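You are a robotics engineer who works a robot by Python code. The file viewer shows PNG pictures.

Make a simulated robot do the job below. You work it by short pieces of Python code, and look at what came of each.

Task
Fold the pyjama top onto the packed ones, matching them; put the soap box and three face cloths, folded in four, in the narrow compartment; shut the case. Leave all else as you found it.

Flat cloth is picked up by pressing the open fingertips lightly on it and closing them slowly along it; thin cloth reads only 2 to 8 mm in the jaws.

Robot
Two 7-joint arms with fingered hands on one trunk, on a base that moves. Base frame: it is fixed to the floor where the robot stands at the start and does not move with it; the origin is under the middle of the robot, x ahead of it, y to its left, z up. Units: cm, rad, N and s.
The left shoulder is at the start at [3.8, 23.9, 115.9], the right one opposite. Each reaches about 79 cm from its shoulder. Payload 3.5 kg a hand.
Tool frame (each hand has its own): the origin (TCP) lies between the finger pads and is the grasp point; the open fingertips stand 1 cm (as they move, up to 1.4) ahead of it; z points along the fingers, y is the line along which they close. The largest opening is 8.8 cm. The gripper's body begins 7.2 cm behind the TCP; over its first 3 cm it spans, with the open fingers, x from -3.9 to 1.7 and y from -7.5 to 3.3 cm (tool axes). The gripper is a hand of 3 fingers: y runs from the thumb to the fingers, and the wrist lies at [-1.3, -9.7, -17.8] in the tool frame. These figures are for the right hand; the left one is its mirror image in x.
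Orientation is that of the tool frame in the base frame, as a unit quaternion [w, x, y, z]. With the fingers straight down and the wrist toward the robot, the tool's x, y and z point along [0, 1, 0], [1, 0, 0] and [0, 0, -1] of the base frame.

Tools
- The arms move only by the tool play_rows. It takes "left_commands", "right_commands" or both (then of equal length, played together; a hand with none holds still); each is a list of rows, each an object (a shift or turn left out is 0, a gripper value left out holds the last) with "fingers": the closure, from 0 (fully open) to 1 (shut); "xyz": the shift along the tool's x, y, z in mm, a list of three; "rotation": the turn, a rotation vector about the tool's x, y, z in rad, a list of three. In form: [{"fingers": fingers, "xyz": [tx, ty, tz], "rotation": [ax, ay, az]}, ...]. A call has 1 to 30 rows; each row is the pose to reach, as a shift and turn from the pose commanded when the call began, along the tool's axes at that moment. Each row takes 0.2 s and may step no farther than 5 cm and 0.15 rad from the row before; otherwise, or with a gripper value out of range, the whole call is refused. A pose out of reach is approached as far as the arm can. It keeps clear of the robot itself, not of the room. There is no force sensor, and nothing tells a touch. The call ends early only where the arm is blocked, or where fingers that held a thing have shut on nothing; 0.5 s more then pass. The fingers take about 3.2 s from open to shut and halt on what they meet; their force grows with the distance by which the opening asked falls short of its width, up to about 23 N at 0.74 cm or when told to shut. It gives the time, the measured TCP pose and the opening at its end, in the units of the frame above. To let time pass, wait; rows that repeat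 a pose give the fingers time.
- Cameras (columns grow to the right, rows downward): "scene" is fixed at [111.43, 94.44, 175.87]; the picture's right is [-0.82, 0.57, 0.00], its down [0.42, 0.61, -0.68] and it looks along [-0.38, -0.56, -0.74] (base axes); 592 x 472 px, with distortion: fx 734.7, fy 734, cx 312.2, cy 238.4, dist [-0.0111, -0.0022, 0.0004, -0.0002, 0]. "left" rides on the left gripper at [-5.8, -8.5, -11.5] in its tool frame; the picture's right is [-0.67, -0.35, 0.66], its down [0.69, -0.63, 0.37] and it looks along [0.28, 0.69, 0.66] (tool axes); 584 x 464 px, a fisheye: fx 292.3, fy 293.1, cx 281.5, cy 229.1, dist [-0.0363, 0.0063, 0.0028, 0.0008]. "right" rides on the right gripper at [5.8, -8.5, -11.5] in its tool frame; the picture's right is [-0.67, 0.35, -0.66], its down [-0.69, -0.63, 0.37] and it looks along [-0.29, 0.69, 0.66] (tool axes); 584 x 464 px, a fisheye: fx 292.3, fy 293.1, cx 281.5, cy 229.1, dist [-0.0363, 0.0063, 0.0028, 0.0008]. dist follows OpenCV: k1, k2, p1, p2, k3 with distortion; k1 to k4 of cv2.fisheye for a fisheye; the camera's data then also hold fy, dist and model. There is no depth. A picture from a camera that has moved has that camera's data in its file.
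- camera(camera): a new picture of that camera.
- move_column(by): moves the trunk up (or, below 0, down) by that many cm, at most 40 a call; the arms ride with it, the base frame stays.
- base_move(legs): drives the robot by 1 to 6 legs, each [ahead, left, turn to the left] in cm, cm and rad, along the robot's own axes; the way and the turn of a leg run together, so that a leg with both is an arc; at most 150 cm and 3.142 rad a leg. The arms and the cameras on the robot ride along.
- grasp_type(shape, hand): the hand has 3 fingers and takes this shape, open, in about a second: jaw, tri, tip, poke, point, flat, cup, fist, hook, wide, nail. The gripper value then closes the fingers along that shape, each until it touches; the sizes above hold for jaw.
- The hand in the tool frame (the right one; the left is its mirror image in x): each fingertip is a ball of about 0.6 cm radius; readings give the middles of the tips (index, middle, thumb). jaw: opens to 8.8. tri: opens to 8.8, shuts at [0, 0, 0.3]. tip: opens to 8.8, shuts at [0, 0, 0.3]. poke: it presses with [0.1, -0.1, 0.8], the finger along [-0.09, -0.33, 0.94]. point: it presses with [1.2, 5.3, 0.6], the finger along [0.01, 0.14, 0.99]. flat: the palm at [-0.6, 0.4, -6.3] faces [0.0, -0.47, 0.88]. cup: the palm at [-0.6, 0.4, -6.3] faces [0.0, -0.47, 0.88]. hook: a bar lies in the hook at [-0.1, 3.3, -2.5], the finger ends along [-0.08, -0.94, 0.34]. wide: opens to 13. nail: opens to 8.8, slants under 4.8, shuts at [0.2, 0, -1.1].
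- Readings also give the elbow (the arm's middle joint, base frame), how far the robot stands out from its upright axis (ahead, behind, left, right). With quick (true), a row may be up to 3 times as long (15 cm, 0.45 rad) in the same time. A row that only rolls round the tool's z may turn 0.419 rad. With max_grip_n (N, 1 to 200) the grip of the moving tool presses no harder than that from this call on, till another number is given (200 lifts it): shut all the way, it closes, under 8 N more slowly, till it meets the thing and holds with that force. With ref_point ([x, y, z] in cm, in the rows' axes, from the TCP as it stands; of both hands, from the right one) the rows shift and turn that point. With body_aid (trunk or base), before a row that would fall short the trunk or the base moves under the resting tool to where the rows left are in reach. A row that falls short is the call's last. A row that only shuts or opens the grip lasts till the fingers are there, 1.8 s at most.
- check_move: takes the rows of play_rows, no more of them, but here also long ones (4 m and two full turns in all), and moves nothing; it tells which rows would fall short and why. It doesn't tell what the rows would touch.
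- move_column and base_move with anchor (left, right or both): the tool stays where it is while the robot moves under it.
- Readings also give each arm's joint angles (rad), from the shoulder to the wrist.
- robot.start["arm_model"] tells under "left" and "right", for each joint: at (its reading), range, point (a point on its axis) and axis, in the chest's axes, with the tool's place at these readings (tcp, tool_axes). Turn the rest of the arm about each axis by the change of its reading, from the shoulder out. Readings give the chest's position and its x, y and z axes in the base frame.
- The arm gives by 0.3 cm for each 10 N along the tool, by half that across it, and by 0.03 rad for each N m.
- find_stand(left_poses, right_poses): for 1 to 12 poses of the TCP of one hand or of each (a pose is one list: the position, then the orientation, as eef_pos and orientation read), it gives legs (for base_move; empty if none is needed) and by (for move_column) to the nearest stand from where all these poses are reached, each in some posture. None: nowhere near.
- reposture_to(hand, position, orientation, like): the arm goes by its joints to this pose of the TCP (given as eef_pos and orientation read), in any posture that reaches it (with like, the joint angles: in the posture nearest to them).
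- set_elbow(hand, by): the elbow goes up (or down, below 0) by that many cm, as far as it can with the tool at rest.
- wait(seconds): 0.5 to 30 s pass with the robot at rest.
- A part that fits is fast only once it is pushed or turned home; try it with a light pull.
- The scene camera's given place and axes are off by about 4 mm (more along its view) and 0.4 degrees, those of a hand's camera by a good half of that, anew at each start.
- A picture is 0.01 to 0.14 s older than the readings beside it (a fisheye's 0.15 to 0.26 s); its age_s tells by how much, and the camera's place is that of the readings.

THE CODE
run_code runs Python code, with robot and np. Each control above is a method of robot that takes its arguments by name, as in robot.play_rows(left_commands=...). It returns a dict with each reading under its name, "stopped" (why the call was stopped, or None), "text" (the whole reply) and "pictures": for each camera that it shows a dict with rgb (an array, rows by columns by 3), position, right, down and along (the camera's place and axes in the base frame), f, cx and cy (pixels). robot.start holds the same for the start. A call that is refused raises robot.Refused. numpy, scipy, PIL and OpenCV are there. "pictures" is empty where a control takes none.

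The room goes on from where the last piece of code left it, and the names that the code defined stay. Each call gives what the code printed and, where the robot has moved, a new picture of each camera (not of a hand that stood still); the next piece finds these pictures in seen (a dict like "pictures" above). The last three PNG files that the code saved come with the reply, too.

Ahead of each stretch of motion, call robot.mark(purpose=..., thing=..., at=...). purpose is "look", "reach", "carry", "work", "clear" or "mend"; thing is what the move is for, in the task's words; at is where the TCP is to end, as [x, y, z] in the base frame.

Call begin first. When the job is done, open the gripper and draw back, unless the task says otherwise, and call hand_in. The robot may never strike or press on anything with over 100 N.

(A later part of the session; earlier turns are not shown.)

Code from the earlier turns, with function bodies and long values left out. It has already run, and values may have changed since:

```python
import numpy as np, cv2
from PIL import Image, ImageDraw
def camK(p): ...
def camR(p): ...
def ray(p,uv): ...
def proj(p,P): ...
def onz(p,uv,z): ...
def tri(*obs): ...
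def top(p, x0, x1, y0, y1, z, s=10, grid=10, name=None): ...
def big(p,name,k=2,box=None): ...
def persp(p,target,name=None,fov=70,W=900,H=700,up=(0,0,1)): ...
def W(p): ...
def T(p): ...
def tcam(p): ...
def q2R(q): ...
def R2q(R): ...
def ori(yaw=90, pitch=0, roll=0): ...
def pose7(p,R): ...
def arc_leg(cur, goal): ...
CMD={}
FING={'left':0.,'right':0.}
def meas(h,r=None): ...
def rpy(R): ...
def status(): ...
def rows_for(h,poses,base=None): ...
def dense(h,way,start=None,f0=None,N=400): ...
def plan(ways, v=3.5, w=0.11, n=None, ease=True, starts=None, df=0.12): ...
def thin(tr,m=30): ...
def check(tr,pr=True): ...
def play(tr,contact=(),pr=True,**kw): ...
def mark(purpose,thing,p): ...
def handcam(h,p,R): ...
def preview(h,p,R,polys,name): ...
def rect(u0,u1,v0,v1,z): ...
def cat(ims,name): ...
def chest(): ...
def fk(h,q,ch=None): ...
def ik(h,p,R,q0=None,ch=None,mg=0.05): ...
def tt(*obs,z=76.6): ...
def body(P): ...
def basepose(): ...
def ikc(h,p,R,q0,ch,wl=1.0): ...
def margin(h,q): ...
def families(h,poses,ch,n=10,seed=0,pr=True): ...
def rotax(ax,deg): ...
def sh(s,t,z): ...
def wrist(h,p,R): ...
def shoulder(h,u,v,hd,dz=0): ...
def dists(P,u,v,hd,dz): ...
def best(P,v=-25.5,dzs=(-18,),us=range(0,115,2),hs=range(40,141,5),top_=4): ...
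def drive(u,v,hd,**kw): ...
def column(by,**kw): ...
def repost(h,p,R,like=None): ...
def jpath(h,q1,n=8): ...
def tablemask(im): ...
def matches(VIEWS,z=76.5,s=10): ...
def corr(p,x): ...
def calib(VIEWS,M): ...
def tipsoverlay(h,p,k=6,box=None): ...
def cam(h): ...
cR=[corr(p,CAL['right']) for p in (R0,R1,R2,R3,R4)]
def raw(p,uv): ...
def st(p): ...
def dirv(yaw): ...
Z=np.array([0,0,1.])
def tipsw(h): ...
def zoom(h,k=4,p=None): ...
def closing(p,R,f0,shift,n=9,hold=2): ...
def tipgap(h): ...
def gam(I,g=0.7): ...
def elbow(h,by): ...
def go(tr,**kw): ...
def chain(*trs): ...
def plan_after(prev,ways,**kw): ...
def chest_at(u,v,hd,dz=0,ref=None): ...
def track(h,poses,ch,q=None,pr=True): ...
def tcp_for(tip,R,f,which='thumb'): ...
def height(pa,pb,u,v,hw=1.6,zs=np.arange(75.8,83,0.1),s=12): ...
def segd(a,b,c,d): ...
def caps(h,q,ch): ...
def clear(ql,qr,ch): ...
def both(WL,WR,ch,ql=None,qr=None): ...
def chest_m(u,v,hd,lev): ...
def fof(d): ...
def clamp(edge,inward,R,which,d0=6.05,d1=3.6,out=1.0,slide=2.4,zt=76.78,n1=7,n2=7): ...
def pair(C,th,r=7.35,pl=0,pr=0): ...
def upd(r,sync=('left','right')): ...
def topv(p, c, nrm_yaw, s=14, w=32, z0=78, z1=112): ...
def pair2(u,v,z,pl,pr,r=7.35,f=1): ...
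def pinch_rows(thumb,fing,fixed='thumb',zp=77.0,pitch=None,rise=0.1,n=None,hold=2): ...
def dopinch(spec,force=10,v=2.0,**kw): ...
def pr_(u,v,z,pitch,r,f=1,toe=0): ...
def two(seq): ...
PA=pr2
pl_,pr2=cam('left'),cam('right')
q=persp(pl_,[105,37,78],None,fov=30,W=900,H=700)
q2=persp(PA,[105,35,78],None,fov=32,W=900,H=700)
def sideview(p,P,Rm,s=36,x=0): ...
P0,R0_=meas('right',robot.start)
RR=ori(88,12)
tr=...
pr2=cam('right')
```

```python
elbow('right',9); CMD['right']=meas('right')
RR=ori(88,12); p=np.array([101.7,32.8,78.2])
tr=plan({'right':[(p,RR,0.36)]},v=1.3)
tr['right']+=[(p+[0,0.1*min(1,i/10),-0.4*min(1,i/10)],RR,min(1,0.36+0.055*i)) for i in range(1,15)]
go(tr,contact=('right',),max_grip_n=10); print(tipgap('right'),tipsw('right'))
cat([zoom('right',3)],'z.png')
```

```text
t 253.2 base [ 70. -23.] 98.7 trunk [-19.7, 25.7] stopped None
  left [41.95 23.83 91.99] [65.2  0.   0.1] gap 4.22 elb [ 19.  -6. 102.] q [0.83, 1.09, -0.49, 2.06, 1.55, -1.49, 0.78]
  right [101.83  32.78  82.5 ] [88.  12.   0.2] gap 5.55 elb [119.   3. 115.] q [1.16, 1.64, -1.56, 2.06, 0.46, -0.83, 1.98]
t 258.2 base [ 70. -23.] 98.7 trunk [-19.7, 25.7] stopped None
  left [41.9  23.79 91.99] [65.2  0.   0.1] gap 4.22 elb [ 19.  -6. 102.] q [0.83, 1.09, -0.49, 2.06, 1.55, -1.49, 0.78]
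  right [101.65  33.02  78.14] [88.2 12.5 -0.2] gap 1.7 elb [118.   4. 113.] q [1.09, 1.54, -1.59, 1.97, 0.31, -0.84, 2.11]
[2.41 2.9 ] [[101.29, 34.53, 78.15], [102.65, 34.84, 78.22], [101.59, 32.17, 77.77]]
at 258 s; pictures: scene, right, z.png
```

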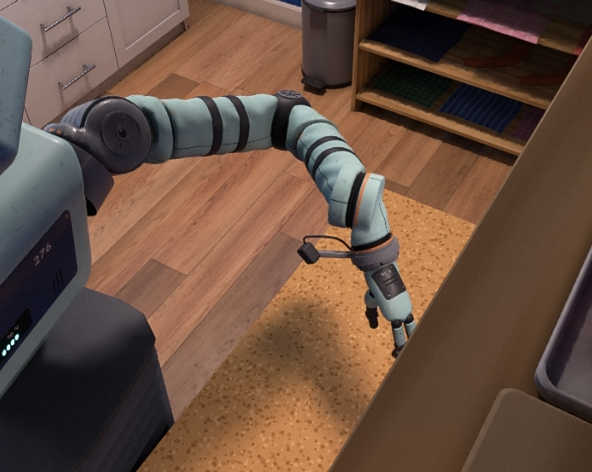

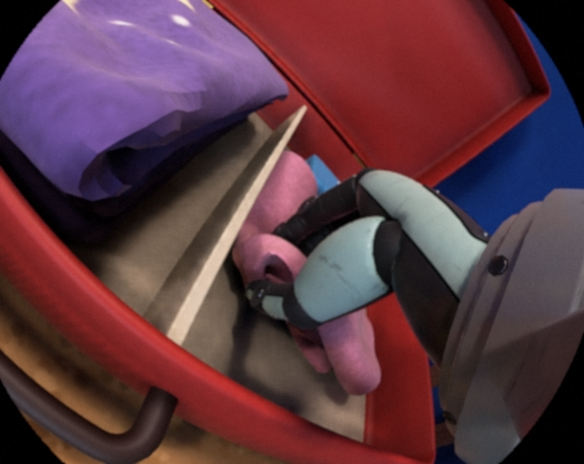

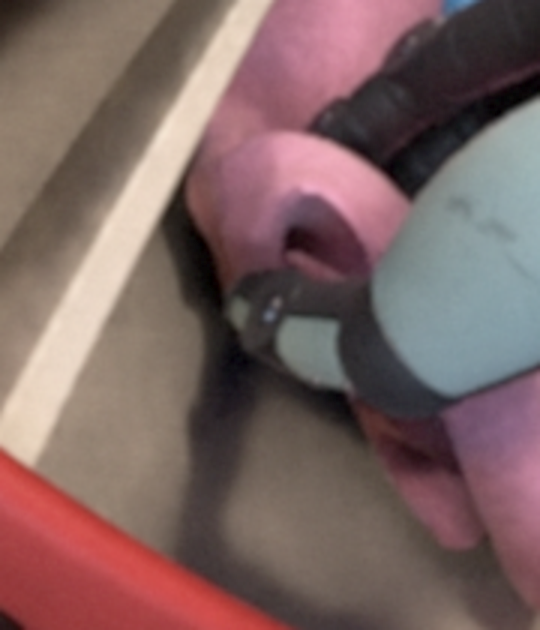

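```python
tr=plan({'right':[([104,35,86],ori(90,12,8),1),([104,37,99],ori(95,10,22),1),([85,32,103],ori(120,8,30),1),([62,23,101],ori(160,8,32),1)],
         'left':[([40,25,92],ori(65,0),0.5),([36,26,92],ori(60,0),0.5),([33,27,92],ori(55,0),0.5),([30,28,92],ori(50,0),0.5)]},v=3.6)
go(tr); print(tipgap('right'))
pl_,pr2=cam('left'),cam('right')
q=persp(pl_,[60,23,91],None,fov=55,W=600,H=600); q2=persp(cam('scene'),[62,23,93],None,fov=22,W=600,H=600); cat([Image.fromarray(q['rgb']),Image.fromarray(q2['rgb'])],'z.png')
```

```text
t 263.4 base [ 70. -23.] 98.7 trunk [-19.7, 25.7] stopped None
  left [29.96 27.97 92.  ] [50.2  0.1 -0.1] gap 4.22 elb [ 19.  -7. 103.] q [0.83, 1.12, -0.35, 1.56, 1.95, -1.5, -0.02]
  right [ 61.94  22.91 100.82] [160.1   7.9  31.6] gap 1.18 elb [103.  17. 118.] q [1.73, 1.02, -1.45, 1.79, 2.51, -0.73, 0.13]
[1.98 2.31]
at 263 s; pictures: scene, right, left, z.png
```

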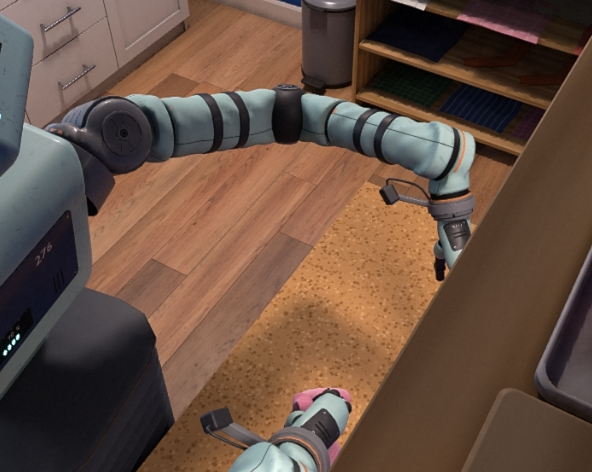

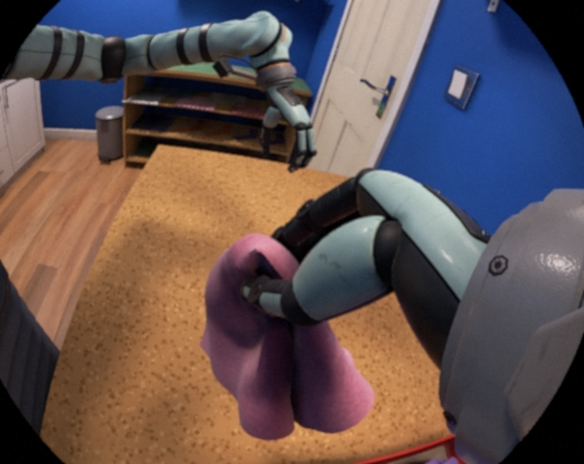

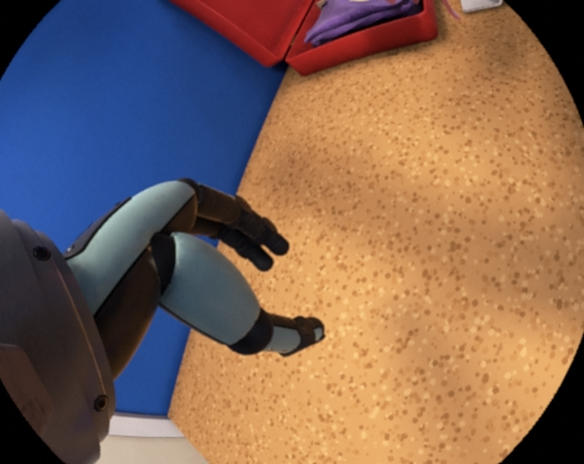

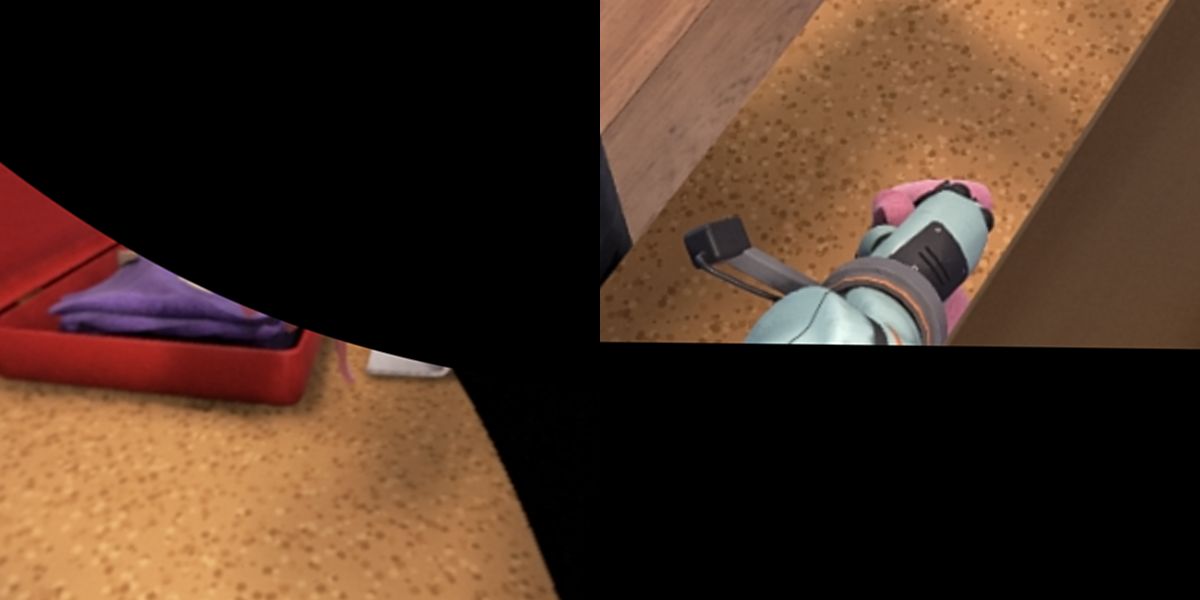

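```python
import inspect
status()
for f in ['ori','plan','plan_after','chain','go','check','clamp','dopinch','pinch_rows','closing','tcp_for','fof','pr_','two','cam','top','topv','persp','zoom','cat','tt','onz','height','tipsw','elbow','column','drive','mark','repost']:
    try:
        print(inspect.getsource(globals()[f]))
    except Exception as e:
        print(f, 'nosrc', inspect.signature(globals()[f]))
```

```text
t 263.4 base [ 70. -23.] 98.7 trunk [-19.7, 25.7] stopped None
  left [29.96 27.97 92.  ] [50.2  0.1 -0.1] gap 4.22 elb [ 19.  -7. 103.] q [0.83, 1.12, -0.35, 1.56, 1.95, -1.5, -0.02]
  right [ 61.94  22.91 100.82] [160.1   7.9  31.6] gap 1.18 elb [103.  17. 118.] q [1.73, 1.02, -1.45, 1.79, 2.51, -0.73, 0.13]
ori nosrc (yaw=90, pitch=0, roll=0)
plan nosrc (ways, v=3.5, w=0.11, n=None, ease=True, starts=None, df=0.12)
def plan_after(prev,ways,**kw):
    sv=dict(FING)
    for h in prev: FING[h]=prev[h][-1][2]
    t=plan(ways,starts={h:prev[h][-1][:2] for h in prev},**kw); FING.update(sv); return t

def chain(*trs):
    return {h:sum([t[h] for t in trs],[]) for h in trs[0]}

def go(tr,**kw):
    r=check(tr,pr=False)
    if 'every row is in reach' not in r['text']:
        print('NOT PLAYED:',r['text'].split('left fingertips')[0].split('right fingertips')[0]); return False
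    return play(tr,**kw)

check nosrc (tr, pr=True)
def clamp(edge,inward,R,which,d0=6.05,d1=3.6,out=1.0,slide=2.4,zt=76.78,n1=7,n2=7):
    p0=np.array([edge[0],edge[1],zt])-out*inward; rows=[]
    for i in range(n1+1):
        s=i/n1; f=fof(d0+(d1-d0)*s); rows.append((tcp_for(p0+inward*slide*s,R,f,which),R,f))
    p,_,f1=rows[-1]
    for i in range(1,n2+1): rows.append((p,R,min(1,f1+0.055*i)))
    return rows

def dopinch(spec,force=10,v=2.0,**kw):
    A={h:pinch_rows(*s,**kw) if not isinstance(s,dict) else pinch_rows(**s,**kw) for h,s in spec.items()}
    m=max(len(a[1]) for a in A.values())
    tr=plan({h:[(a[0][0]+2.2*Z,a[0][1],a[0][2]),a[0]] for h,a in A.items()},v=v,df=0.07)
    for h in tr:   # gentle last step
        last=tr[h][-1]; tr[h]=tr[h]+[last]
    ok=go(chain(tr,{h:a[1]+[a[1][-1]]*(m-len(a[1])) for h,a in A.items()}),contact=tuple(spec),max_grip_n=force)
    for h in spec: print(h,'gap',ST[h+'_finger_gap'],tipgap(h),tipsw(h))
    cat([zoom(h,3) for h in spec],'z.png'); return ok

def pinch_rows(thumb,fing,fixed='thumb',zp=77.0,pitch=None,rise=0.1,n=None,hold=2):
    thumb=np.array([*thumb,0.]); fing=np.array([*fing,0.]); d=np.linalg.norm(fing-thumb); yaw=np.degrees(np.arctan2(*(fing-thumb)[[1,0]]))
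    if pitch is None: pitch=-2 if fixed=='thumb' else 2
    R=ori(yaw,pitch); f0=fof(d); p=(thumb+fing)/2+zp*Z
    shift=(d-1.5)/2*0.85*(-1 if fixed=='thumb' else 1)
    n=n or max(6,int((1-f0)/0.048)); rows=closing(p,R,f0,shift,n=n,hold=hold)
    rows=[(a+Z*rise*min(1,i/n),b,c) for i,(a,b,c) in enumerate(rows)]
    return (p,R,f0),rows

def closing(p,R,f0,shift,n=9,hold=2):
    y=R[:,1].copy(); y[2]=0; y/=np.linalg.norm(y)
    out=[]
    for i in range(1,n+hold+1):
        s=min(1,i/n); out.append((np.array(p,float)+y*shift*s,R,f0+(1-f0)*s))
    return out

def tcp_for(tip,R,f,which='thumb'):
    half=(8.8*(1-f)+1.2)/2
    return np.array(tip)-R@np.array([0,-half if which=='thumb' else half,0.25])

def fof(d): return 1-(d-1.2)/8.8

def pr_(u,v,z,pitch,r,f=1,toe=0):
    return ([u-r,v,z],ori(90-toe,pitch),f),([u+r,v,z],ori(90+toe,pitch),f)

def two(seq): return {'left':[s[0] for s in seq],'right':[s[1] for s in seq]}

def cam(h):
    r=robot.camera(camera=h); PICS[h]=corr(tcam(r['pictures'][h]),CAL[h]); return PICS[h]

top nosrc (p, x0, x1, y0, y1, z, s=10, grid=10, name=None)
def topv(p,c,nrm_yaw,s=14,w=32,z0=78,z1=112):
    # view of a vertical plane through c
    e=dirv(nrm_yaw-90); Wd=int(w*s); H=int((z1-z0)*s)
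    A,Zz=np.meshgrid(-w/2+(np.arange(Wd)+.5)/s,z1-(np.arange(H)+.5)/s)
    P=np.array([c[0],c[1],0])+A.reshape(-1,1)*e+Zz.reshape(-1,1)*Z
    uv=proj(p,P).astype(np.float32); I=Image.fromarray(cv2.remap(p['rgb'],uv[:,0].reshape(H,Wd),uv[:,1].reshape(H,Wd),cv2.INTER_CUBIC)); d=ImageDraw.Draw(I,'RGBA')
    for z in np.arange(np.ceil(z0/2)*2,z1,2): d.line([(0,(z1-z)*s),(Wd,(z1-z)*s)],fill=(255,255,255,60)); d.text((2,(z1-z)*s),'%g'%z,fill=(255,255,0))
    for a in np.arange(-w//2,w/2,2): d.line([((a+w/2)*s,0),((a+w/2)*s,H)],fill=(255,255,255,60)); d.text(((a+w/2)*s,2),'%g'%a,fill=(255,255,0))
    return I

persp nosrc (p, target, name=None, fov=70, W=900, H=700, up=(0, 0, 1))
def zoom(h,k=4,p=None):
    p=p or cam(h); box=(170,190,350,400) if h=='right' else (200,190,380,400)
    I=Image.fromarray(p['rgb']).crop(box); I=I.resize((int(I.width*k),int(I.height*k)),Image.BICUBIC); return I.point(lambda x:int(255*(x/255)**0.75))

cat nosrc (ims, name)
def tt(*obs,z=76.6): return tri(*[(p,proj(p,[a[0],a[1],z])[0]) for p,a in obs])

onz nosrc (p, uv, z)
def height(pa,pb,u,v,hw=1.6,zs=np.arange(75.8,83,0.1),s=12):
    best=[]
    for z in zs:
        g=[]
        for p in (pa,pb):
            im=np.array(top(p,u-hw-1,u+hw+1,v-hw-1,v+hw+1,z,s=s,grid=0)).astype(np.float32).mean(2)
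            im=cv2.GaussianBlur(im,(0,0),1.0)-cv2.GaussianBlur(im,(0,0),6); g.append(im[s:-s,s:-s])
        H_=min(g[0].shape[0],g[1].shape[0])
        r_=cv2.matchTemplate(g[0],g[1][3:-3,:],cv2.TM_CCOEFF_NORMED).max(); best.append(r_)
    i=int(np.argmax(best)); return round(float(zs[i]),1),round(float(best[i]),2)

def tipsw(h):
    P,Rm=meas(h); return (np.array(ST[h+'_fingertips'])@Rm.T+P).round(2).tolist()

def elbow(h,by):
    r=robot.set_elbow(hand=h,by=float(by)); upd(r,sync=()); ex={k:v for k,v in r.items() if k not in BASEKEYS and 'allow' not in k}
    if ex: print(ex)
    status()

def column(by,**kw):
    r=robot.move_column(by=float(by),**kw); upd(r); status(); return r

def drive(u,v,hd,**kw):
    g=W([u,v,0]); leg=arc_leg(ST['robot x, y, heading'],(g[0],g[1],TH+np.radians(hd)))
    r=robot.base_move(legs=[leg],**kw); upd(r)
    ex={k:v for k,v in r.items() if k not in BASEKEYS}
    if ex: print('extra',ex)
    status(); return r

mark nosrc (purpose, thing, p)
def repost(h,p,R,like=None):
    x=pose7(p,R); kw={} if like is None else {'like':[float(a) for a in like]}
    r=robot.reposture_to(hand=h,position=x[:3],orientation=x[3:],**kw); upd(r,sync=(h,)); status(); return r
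at 263 s; pictures: none, as the robot has not moved
```

```python
ps=cam('scene'); pl=cam('left'); prr=cam('right')
Image.fromarray(ps['rgb']).resize((1184,944),Image.BICUBIC).save('a.png')
cat([Image.fromarray(pl['rgb']),Image.fromarray(prr['rgb'])],'b.png')
I=top(ps,30,120,-3,62,76.3,s=12,grid=10); I.save('c.png')
```

```text
at 264 s; pictures: a.png, b.png, c.png
```

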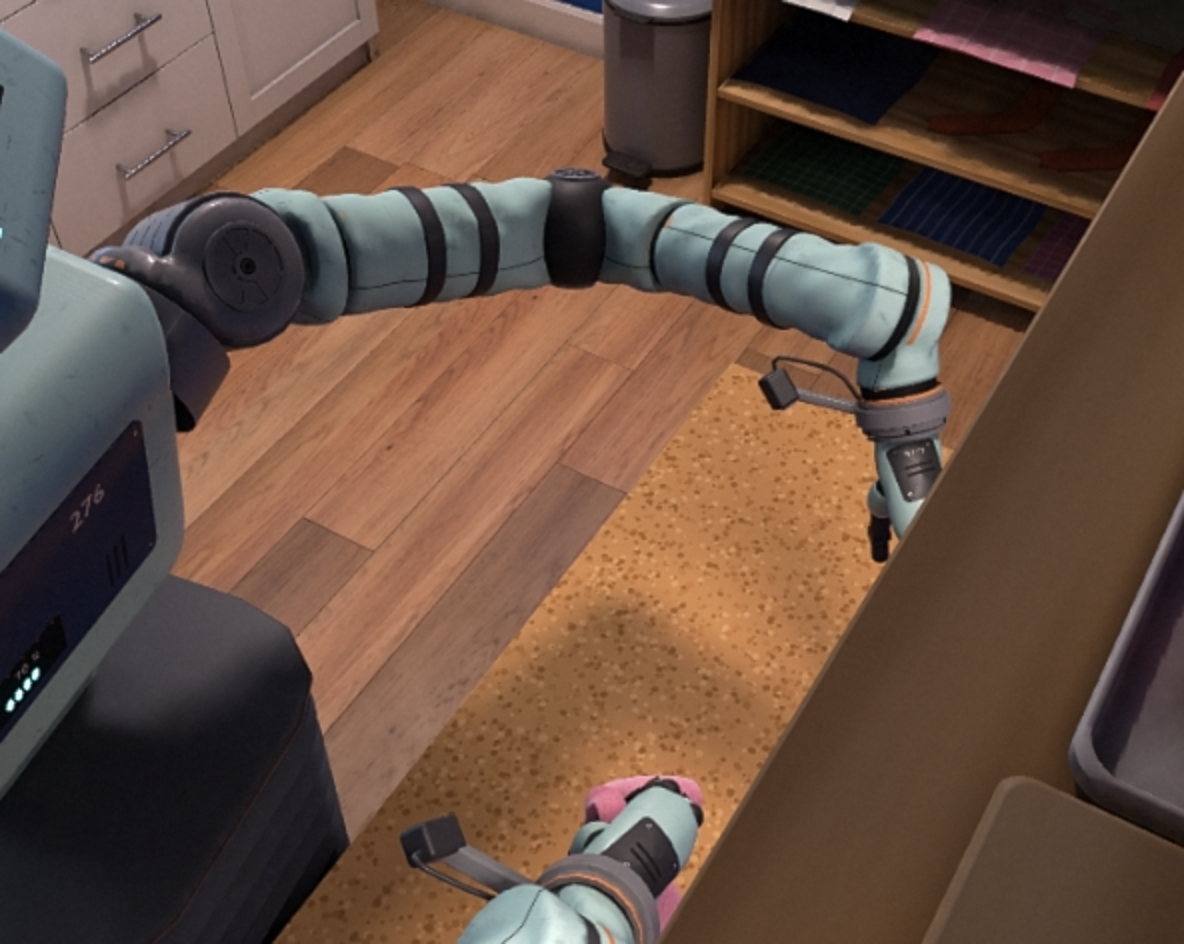

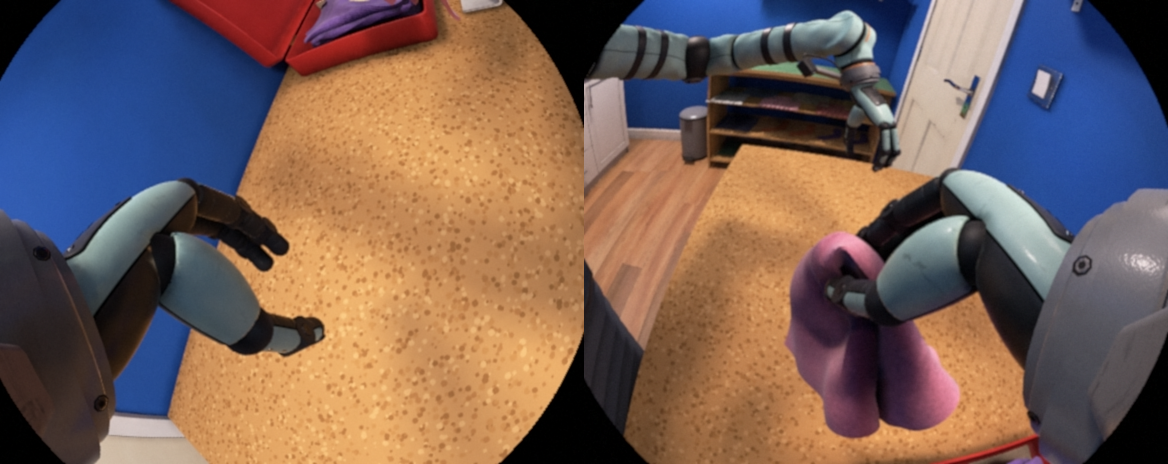

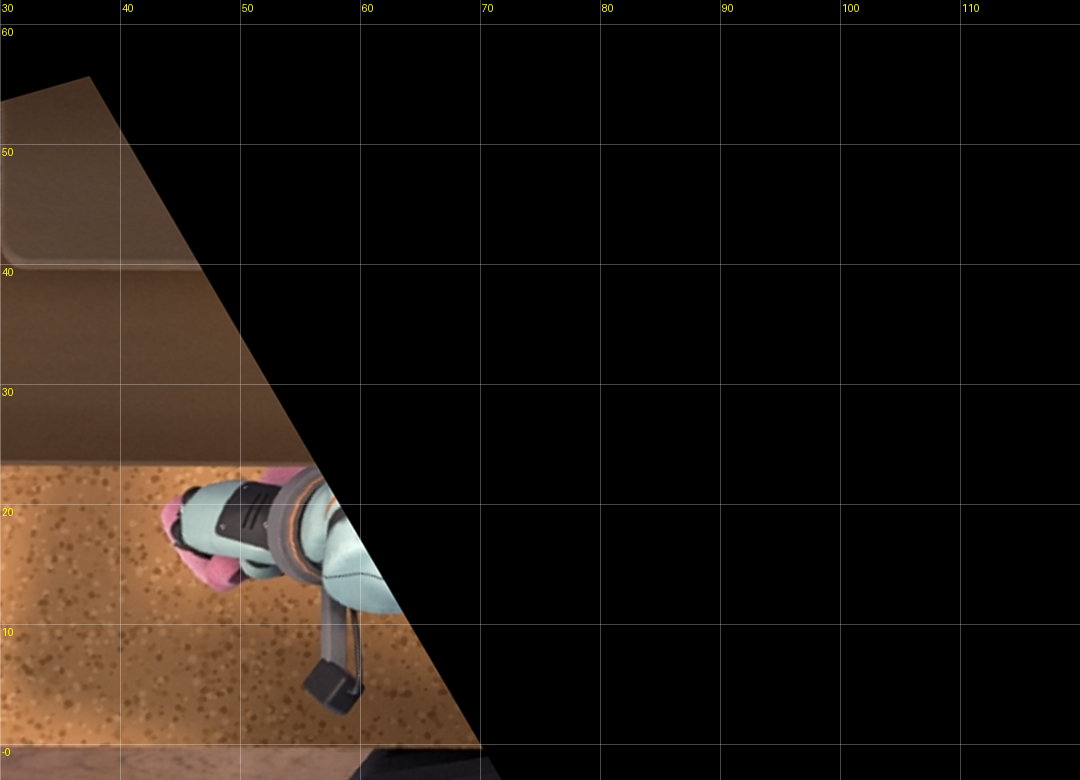

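```python
I=Image.fromarray(prr['rgb']).crop((170,190,410,460)).resize((960,1080),Image.BICUBIC).point(lambda x:int(255*(x/255)**0.8)); I.save('a.png')
print(prr['position'] if 'position' in prr else prr.keys())
P,R=meas('right'); print(P,R.round(2), tipsw('right'))
print(CMD['right'][0], FING)
```

```text
[ 71.65903634  20.24802295 112.32338397]
[ 61.93708207  22.9097177  100.82      ] [[-0.29 -0.91 -0.31]
 [-0.8   0.4  -0.44]
 [ 0.52  0.12 -0.84]] [[60.72, 22.79, 100.95], [61.22, 23.99, 100.18], [62.61, 22.23, 100.74]]
[ 61.93708207  22.9097177  100.82      ] {'left': 0.5, 'right': 1.0}
at 264 s; pictures: a.png
```

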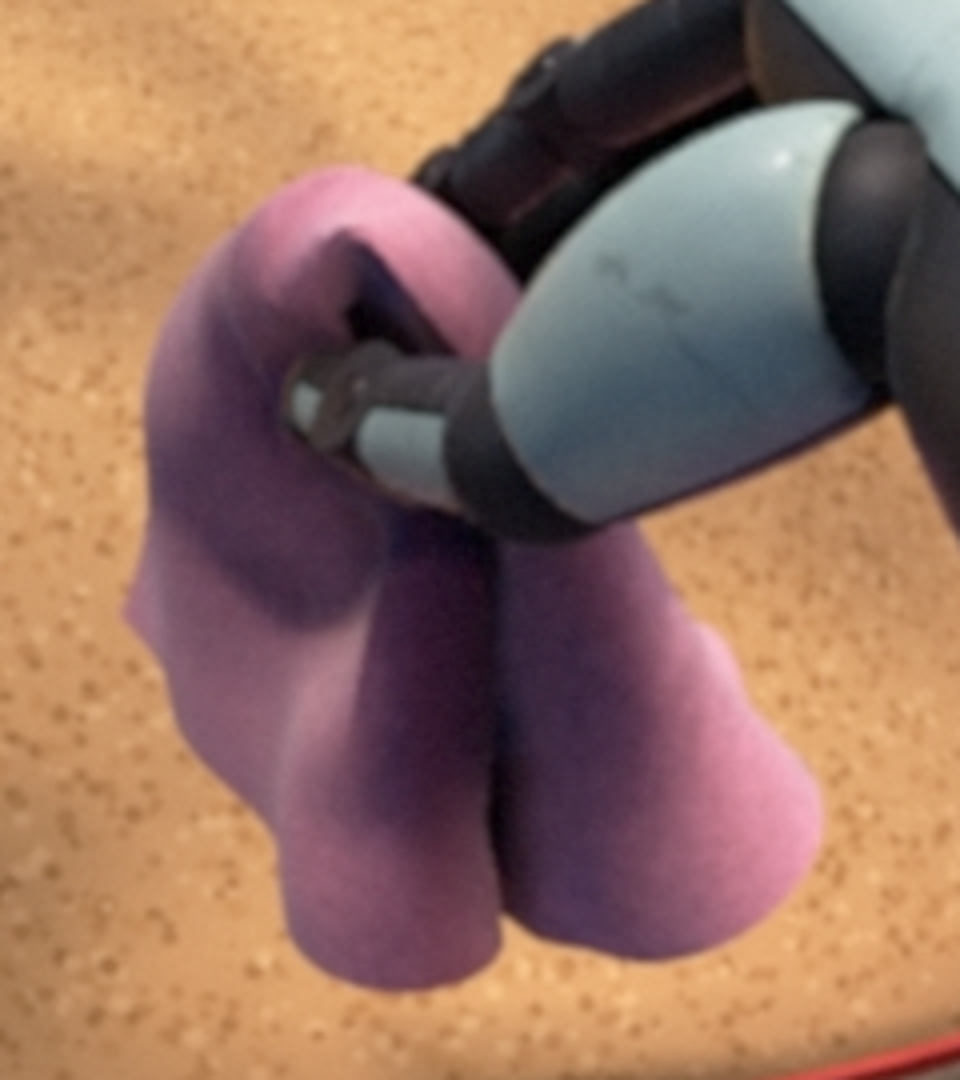

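```python
mark('mend','pink face cloth',(63,12.5,78.4))
R0=ori(160,10,28); R1=ori(160,16,22); R2=ori(160,18,18)
tr=plan({'right':[([50,20,99],R0,1),([43.5,19,95],R0,1),([45,18.5,91.5],R0,1),([52,16,85],R1,1),([58.5,14,80.5],R2,1),([63,12.5,78.5],R2,1)]},v=2.6)
r=check(tr)
```

```text
check: every row is in reach | right fingertips at the last pose, as now bent (base frame): [[93.2, 50.3, 78.8], [93.2, 51.6, 78.3], [95.1, 50.5, 78.2]]
at 264 s; pictures: scene
```

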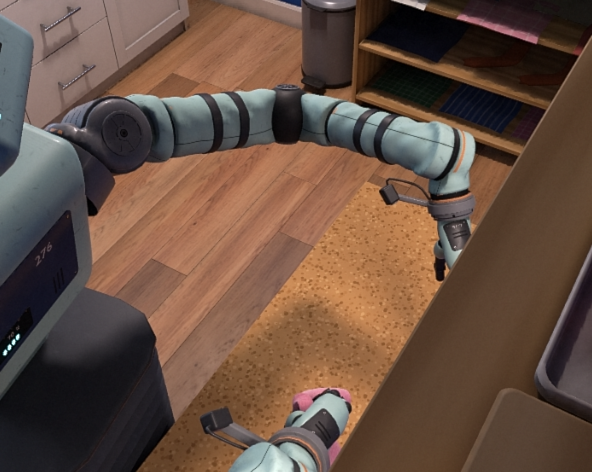

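```python
go(tr,contact=('right',))
ps=cam('scene'); prr=cam('right'); pl=cam('left')
cat([top(ps,38,70,0,26,76.6,s=20,grid=5),top(prr,38,70,0,26,76.6,s=20,grid=5)],'a.png')
zoom('right',4,prr).save('b.png')
```

```text
t 268.3 base [ 70. -23.] 98.7 trunk [-19.7, 25.7] stopped None
  left [29.88 27.97 91.92] [50.2  0.1 -0.1] gap 4.22 elb [ 19.  -7. 103.] q [0.83, 1.11, -0.35, 1.56, 1.95, -1.5, -0.02]
  right [63.05 12.3  78.54] [160.   17.7  18.4] gap 1.22 elb [ 94.  19. 115.] q [1.78, 0.68, -2.3, 2.1, 2.16, 0.69, -0.59]
at 268 s; pictures: scene, right, a.png, b.png
```

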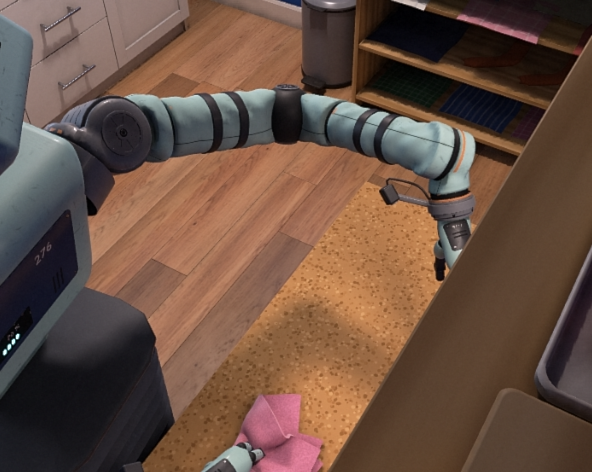

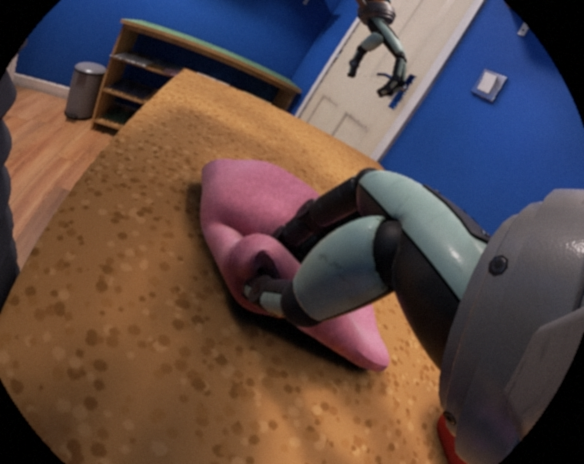

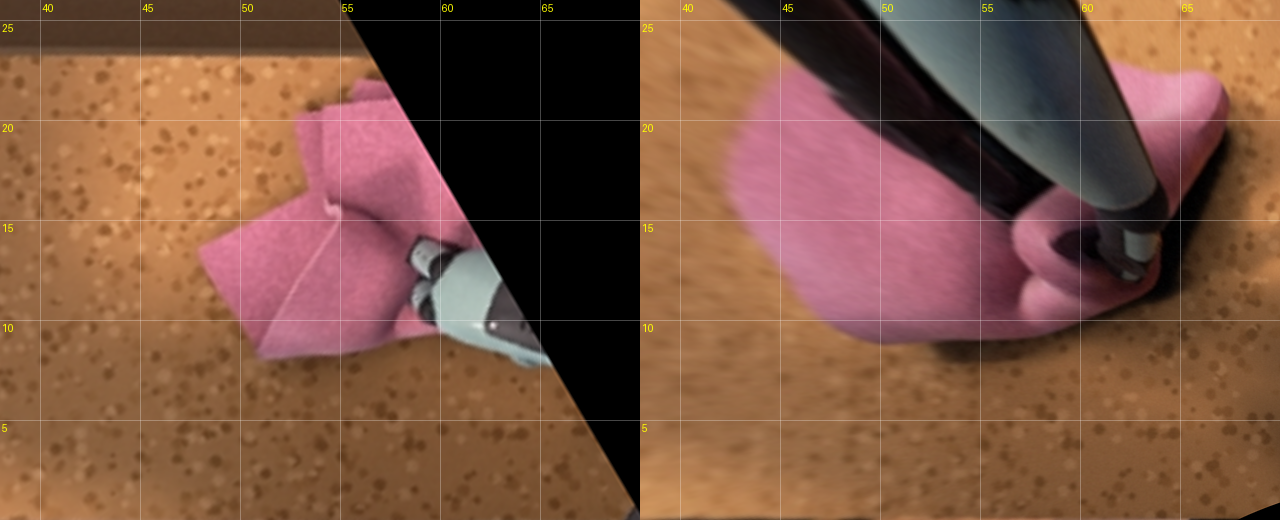

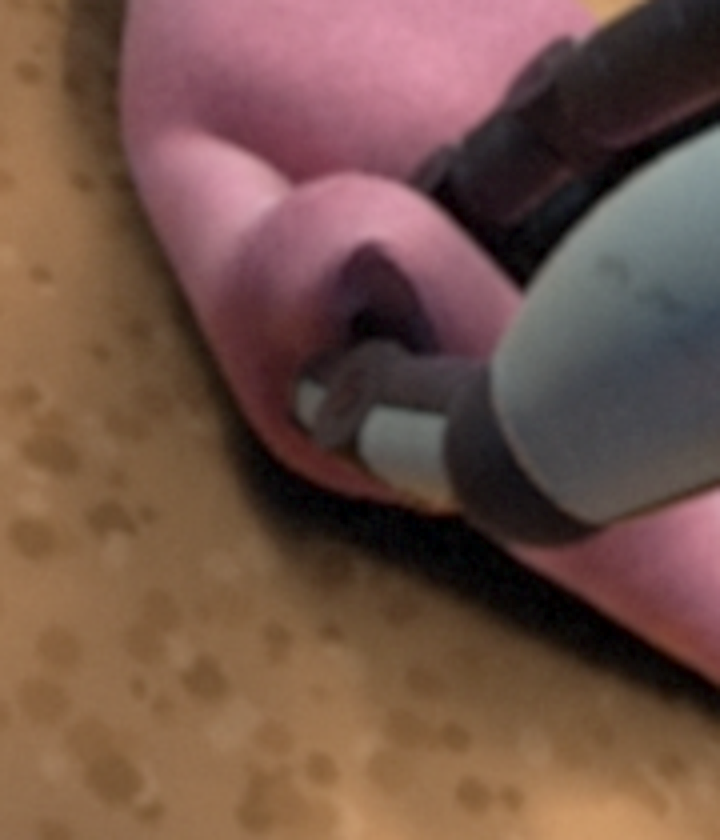

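```python
mark('clear','pink face cloth',(62,12,92))
P=CMD['right'][0].copy(); R2=ori(160,18,18)
tr=chain({'right':[(P,R2,0.88),(P+0.1*Z,R2,0.76),(P+0.4*Z,R2,0.64)]})
tr=chain(tr,plan_after(tr,{'right':[(P+4*Z,ori(158,14,14),0.6),([63,13,91],ori(145,0,5),0.55)]},v=3))
go(tr,contact=('right',))
ps=cam('scene'); prr=cam('right'); pl=cam('left')
cat([top(ps,40,72,0,28,76.6,s=20,grid=5),top(prr,40,72,0,28,76.6,s=20,grid=5)],'a.png')
```

```text
t 271.0 base [ 70. -23.] 98.7 trunk [-19.7, 25.7] stopped None
  left [29.93 27.99 91.93] [50.1  0.  -0.1] gap 4.22 elb [ 19.  -7. 103.] q [0.83, 1.11, -0.35, 1.56, 1.95, -1.5, -0.02]
  right [63.06 12.92 91.08] [144.7   0.    5.2] gap 4.0 elb [ 82.   7. 136.] q [2.65, 0.4, -2.46, 2.33, 2.86, 0.52, -0.3]
at 271 s; pictures: scene, right, a.png
```

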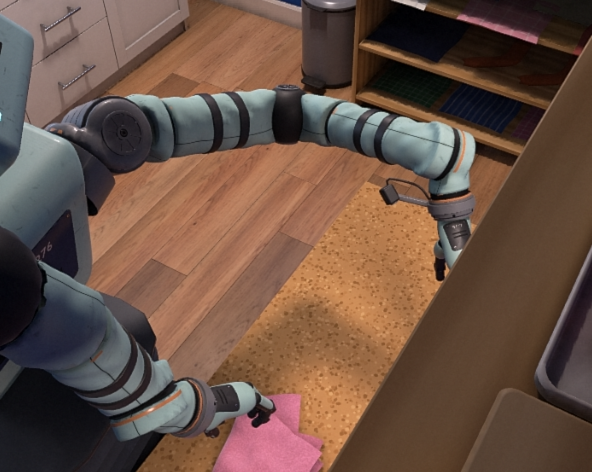

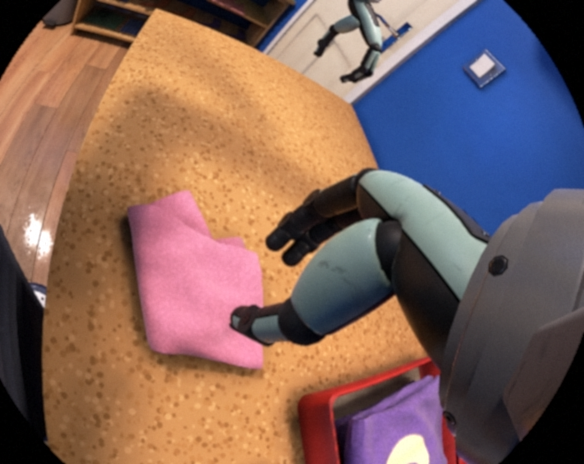

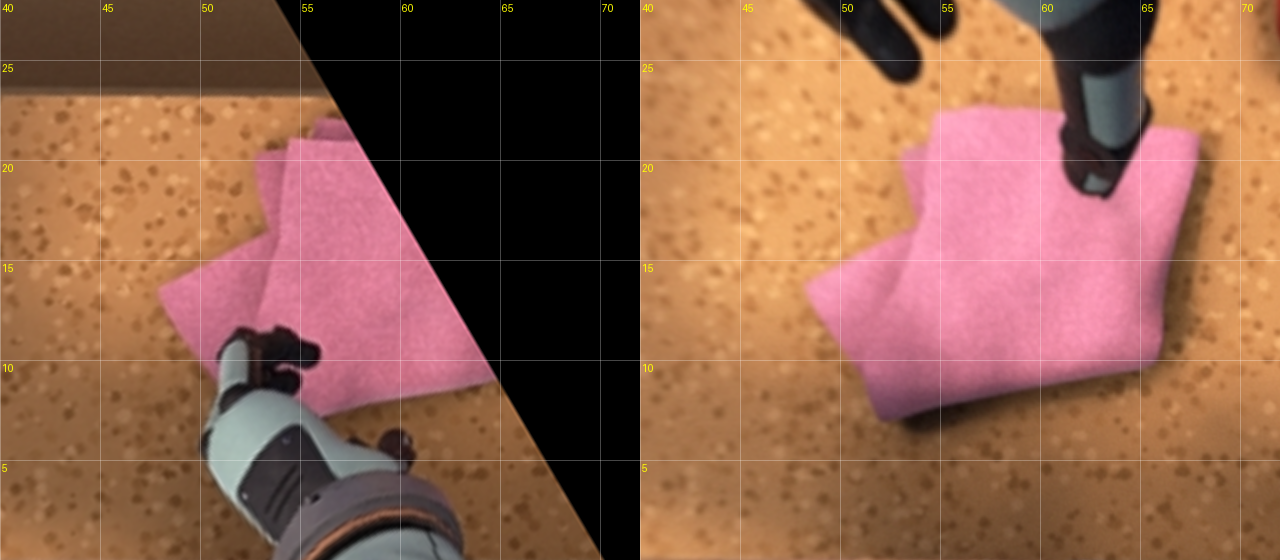

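```python
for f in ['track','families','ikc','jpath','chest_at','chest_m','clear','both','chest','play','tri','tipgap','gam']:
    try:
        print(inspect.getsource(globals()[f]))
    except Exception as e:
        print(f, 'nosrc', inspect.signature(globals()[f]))
def enh(I,lo=None,hi=None):
    a=np.array(I).astype(np.float32); g=a.mean(2); b=cv2.GaussianBlur(g,(0,0),2)-cv2.GaussianBlur(g,(0,0),14)
    return Image.fromarray(np.clip(a+3*b[...,None],0,255).astype(np.uint8))
cat([enh(top(ps,46,62,10,26,77.0,s=40,grid=2)),enh(top(prr,46,62,10,26,77.0,s=40,grid=2))],'a.png')
```

```text
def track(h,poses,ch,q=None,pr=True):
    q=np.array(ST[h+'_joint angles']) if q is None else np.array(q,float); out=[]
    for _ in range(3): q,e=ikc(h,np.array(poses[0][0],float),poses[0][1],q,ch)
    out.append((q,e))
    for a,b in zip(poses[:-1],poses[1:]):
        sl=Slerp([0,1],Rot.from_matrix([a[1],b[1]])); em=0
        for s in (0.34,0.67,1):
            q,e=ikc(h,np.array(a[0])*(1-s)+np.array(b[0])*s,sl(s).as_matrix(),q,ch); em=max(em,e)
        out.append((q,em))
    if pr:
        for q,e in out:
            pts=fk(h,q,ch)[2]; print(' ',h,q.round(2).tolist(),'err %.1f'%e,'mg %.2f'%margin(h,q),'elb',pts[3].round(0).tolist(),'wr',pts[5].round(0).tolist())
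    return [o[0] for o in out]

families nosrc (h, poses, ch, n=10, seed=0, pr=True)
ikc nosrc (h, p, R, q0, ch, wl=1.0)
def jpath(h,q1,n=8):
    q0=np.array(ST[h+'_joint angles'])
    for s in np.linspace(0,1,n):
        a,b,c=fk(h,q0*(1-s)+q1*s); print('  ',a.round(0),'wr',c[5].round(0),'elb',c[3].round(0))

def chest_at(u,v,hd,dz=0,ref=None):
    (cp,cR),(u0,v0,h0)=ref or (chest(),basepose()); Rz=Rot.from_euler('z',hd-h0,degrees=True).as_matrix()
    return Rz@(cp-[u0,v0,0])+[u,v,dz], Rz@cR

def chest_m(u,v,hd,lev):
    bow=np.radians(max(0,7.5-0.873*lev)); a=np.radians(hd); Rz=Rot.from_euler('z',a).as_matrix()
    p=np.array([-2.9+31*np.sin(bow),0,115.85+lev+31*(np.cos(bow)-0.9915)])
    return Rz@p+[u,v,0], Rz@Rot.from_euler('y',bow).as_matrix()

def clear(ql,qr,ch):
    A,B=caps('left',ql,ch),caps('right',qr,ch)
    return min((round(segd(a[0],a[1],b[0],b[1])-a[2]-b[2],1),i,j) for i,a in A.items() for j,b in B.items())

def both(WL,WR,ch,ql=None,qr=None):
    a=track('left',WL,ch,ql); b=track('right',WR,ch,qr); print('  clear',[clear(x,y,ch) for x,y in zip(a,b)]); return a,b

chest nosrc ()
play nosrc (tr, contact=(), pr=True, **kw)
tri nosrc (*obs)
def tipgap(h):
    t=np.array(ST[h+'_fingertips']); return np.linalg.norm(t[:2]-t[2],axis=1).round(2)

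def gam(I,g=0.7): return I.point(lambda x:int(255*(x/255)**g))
at 271 s; pictures: a.png
```

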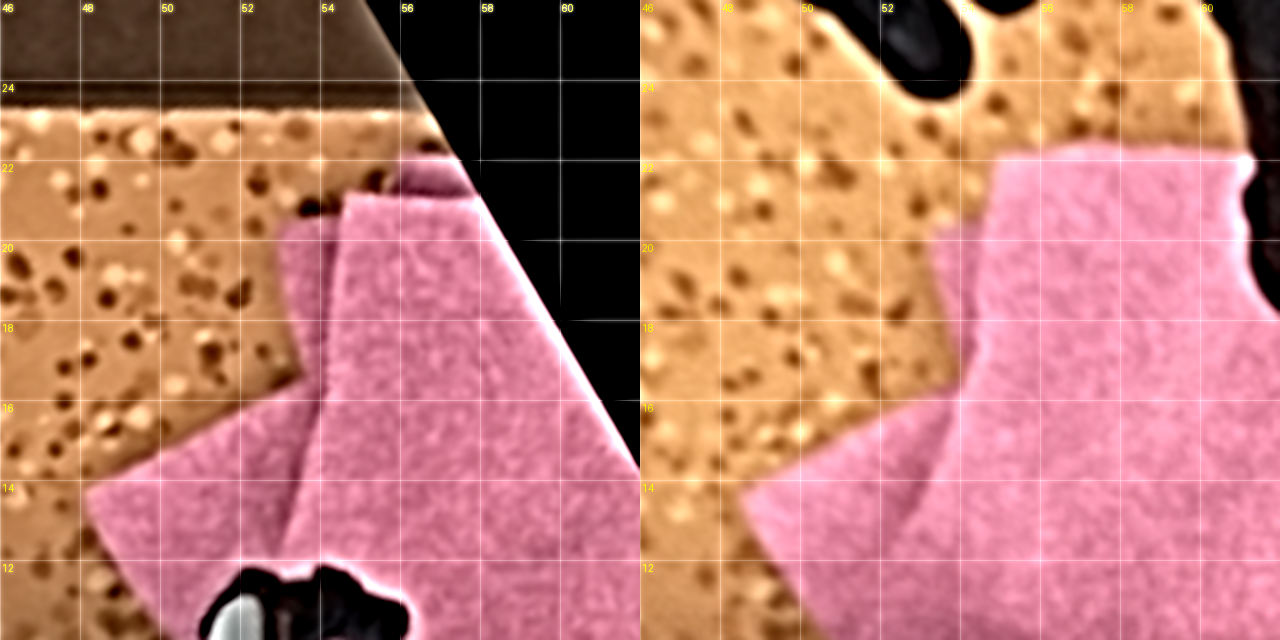

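```python
print('A',tt((ps,(54.6,21.12)),(prr,(54.95,22.1)),z=77.0))
print('B',tt((ps,(48.1,13.7)),(prr,(48.45,13.6)),z=77.0))
print('C',tt((ps,(52.95,20.35)),(prr,(53.2,20.2)),z=77.0))
for uv in [(56.5,19),(56,16),(57,13),(60,13),(51,13.8)]: print(uv,height(ps,prr,*uv,hw=1.2))
ch=chest()
for yaw in (135,150,170):
    print(yaw); families('right',[(np.array([57,19,86.]),ori(yaw,0)),(np.array([57,19,78.]),ori(yaw,0)),(np.array([64,12,88.]),ori(yaw-10,0)),(np.array([64.3,30,102.]),ori(90,10))],ch)
```

```text
A (array([55.29, 21.4 , 78.13]), [0.18, 0.18])
B (array([48.14, 13.68, 76.8 ]), [0.13, 0.13])
C (array([53.  , 20.32, 76.86]), [0.1, 0.1])
(56.5, 19) (78.4, 0.46)
(56, 16) (77.8, 0.73)
(57, 13) (79.5, 0.37)
(60, 13) (79.5, 0.49)
(51, 13.8) (77.0, 0.78)
135
right err 0.00 margin 0.13
     [1.48, 0.56, -1.38, 1.98, 1.15, -1.45, 1.64] elb [93.0, 19.0, 107.0]
     [1.25, 0.49, -1.38, 1.86, 0.92, -1.38, 1.53] elb [93.0, 16.0, 99.0]
     [1.36, 0.64, -1.31, 2.38, 1.28, -1.97, 2.14] elb [96.0, 18.0, 104.0]
     [1.91, 0.75, -1.41, 1.91, 1.61, -1.92, 2.38] elb [94.0, 18.0, 121.0]
right err 0.01 margin 0.05
     [1.97, 0.54, -1.88, 1.97, -2.6, 0.99, -1.74] elb [88.0, 18.0, 120.0]
     [1.77, 0.44, -1.93, 1.85, -2.81, 0.99, -1.69] elb [87.0, 19.0, 113.0]
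     [2.11, 0.59, -1.96, 2.38, -2.78, 1.29, -1.39] elb [89.0, 17.0, 124.0]
     [2.32, 0.71, -1.91, 1.91, -2.34, 1.42, -1.6] elb [91.0, 14.0, 131.0]
150
right err 12.27 margin 0.02
     [2.54, 0.1, -2.55, 1.92, 2.6, 0.41, 0.05] elb [74.0, 8.0, 130.0]
     [2.28, 0.04, -2.55, 1.81, 2.78, 0.52, -0.27] elb [74.0, 12.0, 123.0]
     [2.75, 0.06, -2.54, 2.35, 2.78, 0.74, -0.02] elb [73.0, 2.0, 134.0]
     [2.51, 0.69, -2.55, 2.22, 2.84, 1.05, -0.35] elb [91.0, 11.0, 134.0]
right err 0.00 margin 0.13
     [1.49, 0.62, -1.39, 1.95, 1.18, -1.19, 1.25] elb [94.0, 19.0, 108.0]
     [1.26, 0.54, -1.38, 1.83, 0.98, -1.14, 1.15] elb [94.0, 17.0, 100.0]
     [1.31, 0.72, -1.25, 2.38, 1.2, -1.69, 1.71] elb [99.0, 17.0, 104.0]
     [1.9, 0.75, -1.4, 1.91, 1.61, -1.93, 2.38] elb [94.0, 18.0, 121.0]
right err 0.01 margin 0.06
     [1.88, 0.61, -1.82, 1.95, -2.49, 0.81, -2.07] elb [91.0, 19.0, 118.0]
     [1.64, 0.53, -1.8, 1.83, -2.7, 0.83, -2.08] elb [91.0, 19.0, 110.0]
     [1.87, 0.75, -1.79, 2.38, -2.8, 1.23, -1.82] elb [95.0, 19.0, 119.0]
     [2.31, 0.72, -1.89, 1.91, -2.35, 1.44, -1.61] elb [91.0, 14.0, 131.0]
170
right err 12.27 margin 0.02
     [2.33, 0.35, -2.38, 1.85, 2.21, 0.17, -0.03] elb [81.0, 14.0, 128.0]
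     [2.14, 0.23, -2.43, 1.73, 2.36, 0.29, -0.29] elb [79.0, 16.0, 121.0]
     [2.57, 0.33, -2.52, 2.3, 2.58, 0.59, -0.36] elb [80.0, 9.0, 134.0]
     [2.51, 0.69, -2.55, 2.22, 2.84, 1.05, -0.35] elb [91.0, 11.0, 134.0]
right err 0.00 margin 0.18
     [1.51, 0.66, -1.41, 1.87, 1.41, -0.94, 0.65] elb [95.0, 19.0, 109.0]
     [1.29, 0.57, -1.38, 1.75, 1.24, -0.92, 0.55] elb [95.0, 17.0, 101.0]
     [1.29, 0.81, -1.22, 2.33, 1.25, -1.35, 1.15] elb [101.0, 17.0, 105.0]
     [1.9, 0.75, -1.4, 1.91, 1.61, -1.93, 2.38] elb [94.0, 18.0, 121.0]
right err 14.15 margin 0.02
     [1.04, 0.42, -0.84, 1.85, -2.65, 1.55, 2.77] elb [94.0, 14.0, 95.0]
     [0.91, 0.38, -0.91, 1.74, -2.68, 1.36, 2.73] elb [94.0, 11.0, 91.0]
     [0.89, 0.57, -0.79, 2.29, -2.84, 1.78, 2.98] elb [100.0, 11.0, 93.0]
     [1.58, 0.57, -0.73, 1.41, -2.84, 2.24, 2.98] elb [92.0, 19.0, 112.0]
right err 0.01 margin 0.18
     [2.06, 0.57, -2.04, 1.86, -2.1, 0.3, -2.34] elb [89.0, 18.0, 123.0]
     [1.77, 0.52, -1.96, 1.74, -2.35, 0.39, -2.35] elb [89.0, 19.0, 114.0]
     [1.79, 0.85, -1.73, 2.33, -2.6, 0.91, -2.22] elb [98.0, 18.0, 118.0]
     [2.29, 0.72, -1.87, 1.91, -2.37, 1.46, -1.62] elb [91.0, 14.0, 130.0]
at 271 s; pictures: none, as the robot has not moved
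```

```python
RA=ori(168,-15); inw=dirv(168-180)
rowsA=clamp((55.2,20.1),inw,RA,'fing',d0=5.2,d1=3.0,out=1.1,slide=2.3,zt=77.72)
print([(r[0].round(2).tolist(),round(r[2],2)) for r in rowsA[::3]])
pre=rowsA[0][0]+7*Z
qs=track('right',[(pre,RA),(rowsA[0][0],RA),(rowsA[-1][0],RA),(np.array([63,11,88.]),ori(130,0))],ch,q=[1.6,0.66,-1.5,1.87,1.41,-0.94,0.65])
jpath('right',qs[0])
```

```text
[([56.52, 19.82, 78.63], 0.55), ([57.04, 19.71, 78.51], 0.65), ([57.55, 19.6, 78.39], 0.76), ([57.73, 19.56, 78.35], 0.91), ([57.73, 19.56, 78.35], 1)]
  right [1.59, 0.5, -1.39, 1.66, 1.69, -1.26, 0.67] err 0.0 mg 0.85 elb [90.0, 19.0, 110.0] wr [61.0, 20.0, 105.0]
  right [1.4, 0.43, -1.36, 1.57, 1.52, -1.25, 0.6] err 0.0 mg 0.83 elb [90.0, 18.0, 103.0] wr [61.0, 20.0, 98.0]
  right [1.34, 0.45, -1.31, 1.62, 1.49, -1.3, 0.61] err 0.0 mg 0.85 elb [91.0, 17.0, 102.0] wr [63.0, 20.0, 98.0]
  right [1.35, 0.62, -1.3, 2.38, 1.26, -1.92, 2.05] err 0.0 mg 0.14 elb [95.0, 18.0, 104.0] wr [70.0, 4.0, 106.0]
   [63. 13. 91.] wr [ 73.   9. 109.] elb [ 82.   8. 136.]
   [60.  7. 89.] wr [ 70.  10. 107.] elb [ 82.  11. 133.]
   [58.  3. 89.] wr [ 67.  10. 106.] elb [ 83.  14. 129.]
   [57.  2. 88.] wr [ 64.  10. 106.] elb [ 84.  16. 126.]
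   [56.  3. 88.] wr [ 62.  11. 106.] elb [ 85.  18. 122.]
   [55.  7. 88.] wr [ 61.  13. 106.] elb [ 86.  19. 118.]
   [55. 13. 87.] wr [ 60.  16. 106.] elb [ 88.  19. 114.]
   [57. 20. 86.] wr [ 61.  20. 105.] elb [ 90.  19. 110.]
at 271 s; pictures: none, as the robot has not moved
```

```python
mark('mend','pink face cloth',rowsA[-1][0])
repost('right',pre,RA,like=qs[0])
ps=cam('scene'); prr=cam('right')
cat([enh(top(ps,46,62,10,26,78.1,s=40,grid=2)),enh(top(prr,46,62,10,26,78.1,s=40,grid=2))],'a.png')
```

```text
t 273.3 base [ 70. -23.] 98.7 trunk [-19.7, 25.7] stopped None
  left [29.9  27.98 91.95] [50.1  0.1 -0.1] gap 4.22 elb [ 19.  -7. 103.] q [0.83, 1.12, -0.35, 1.56, 1.96, -1.5, -0.02]
  right [56.49 19.86 85.61] [167.8 -14.9   0.2] gap 4.0 elb [ 90.  19. 110.] q [1.59, 0.52, -1.39, 1.68, 1.69, -1.25, 0.68]
at 273 s; pictures: scene, right, a.png
```

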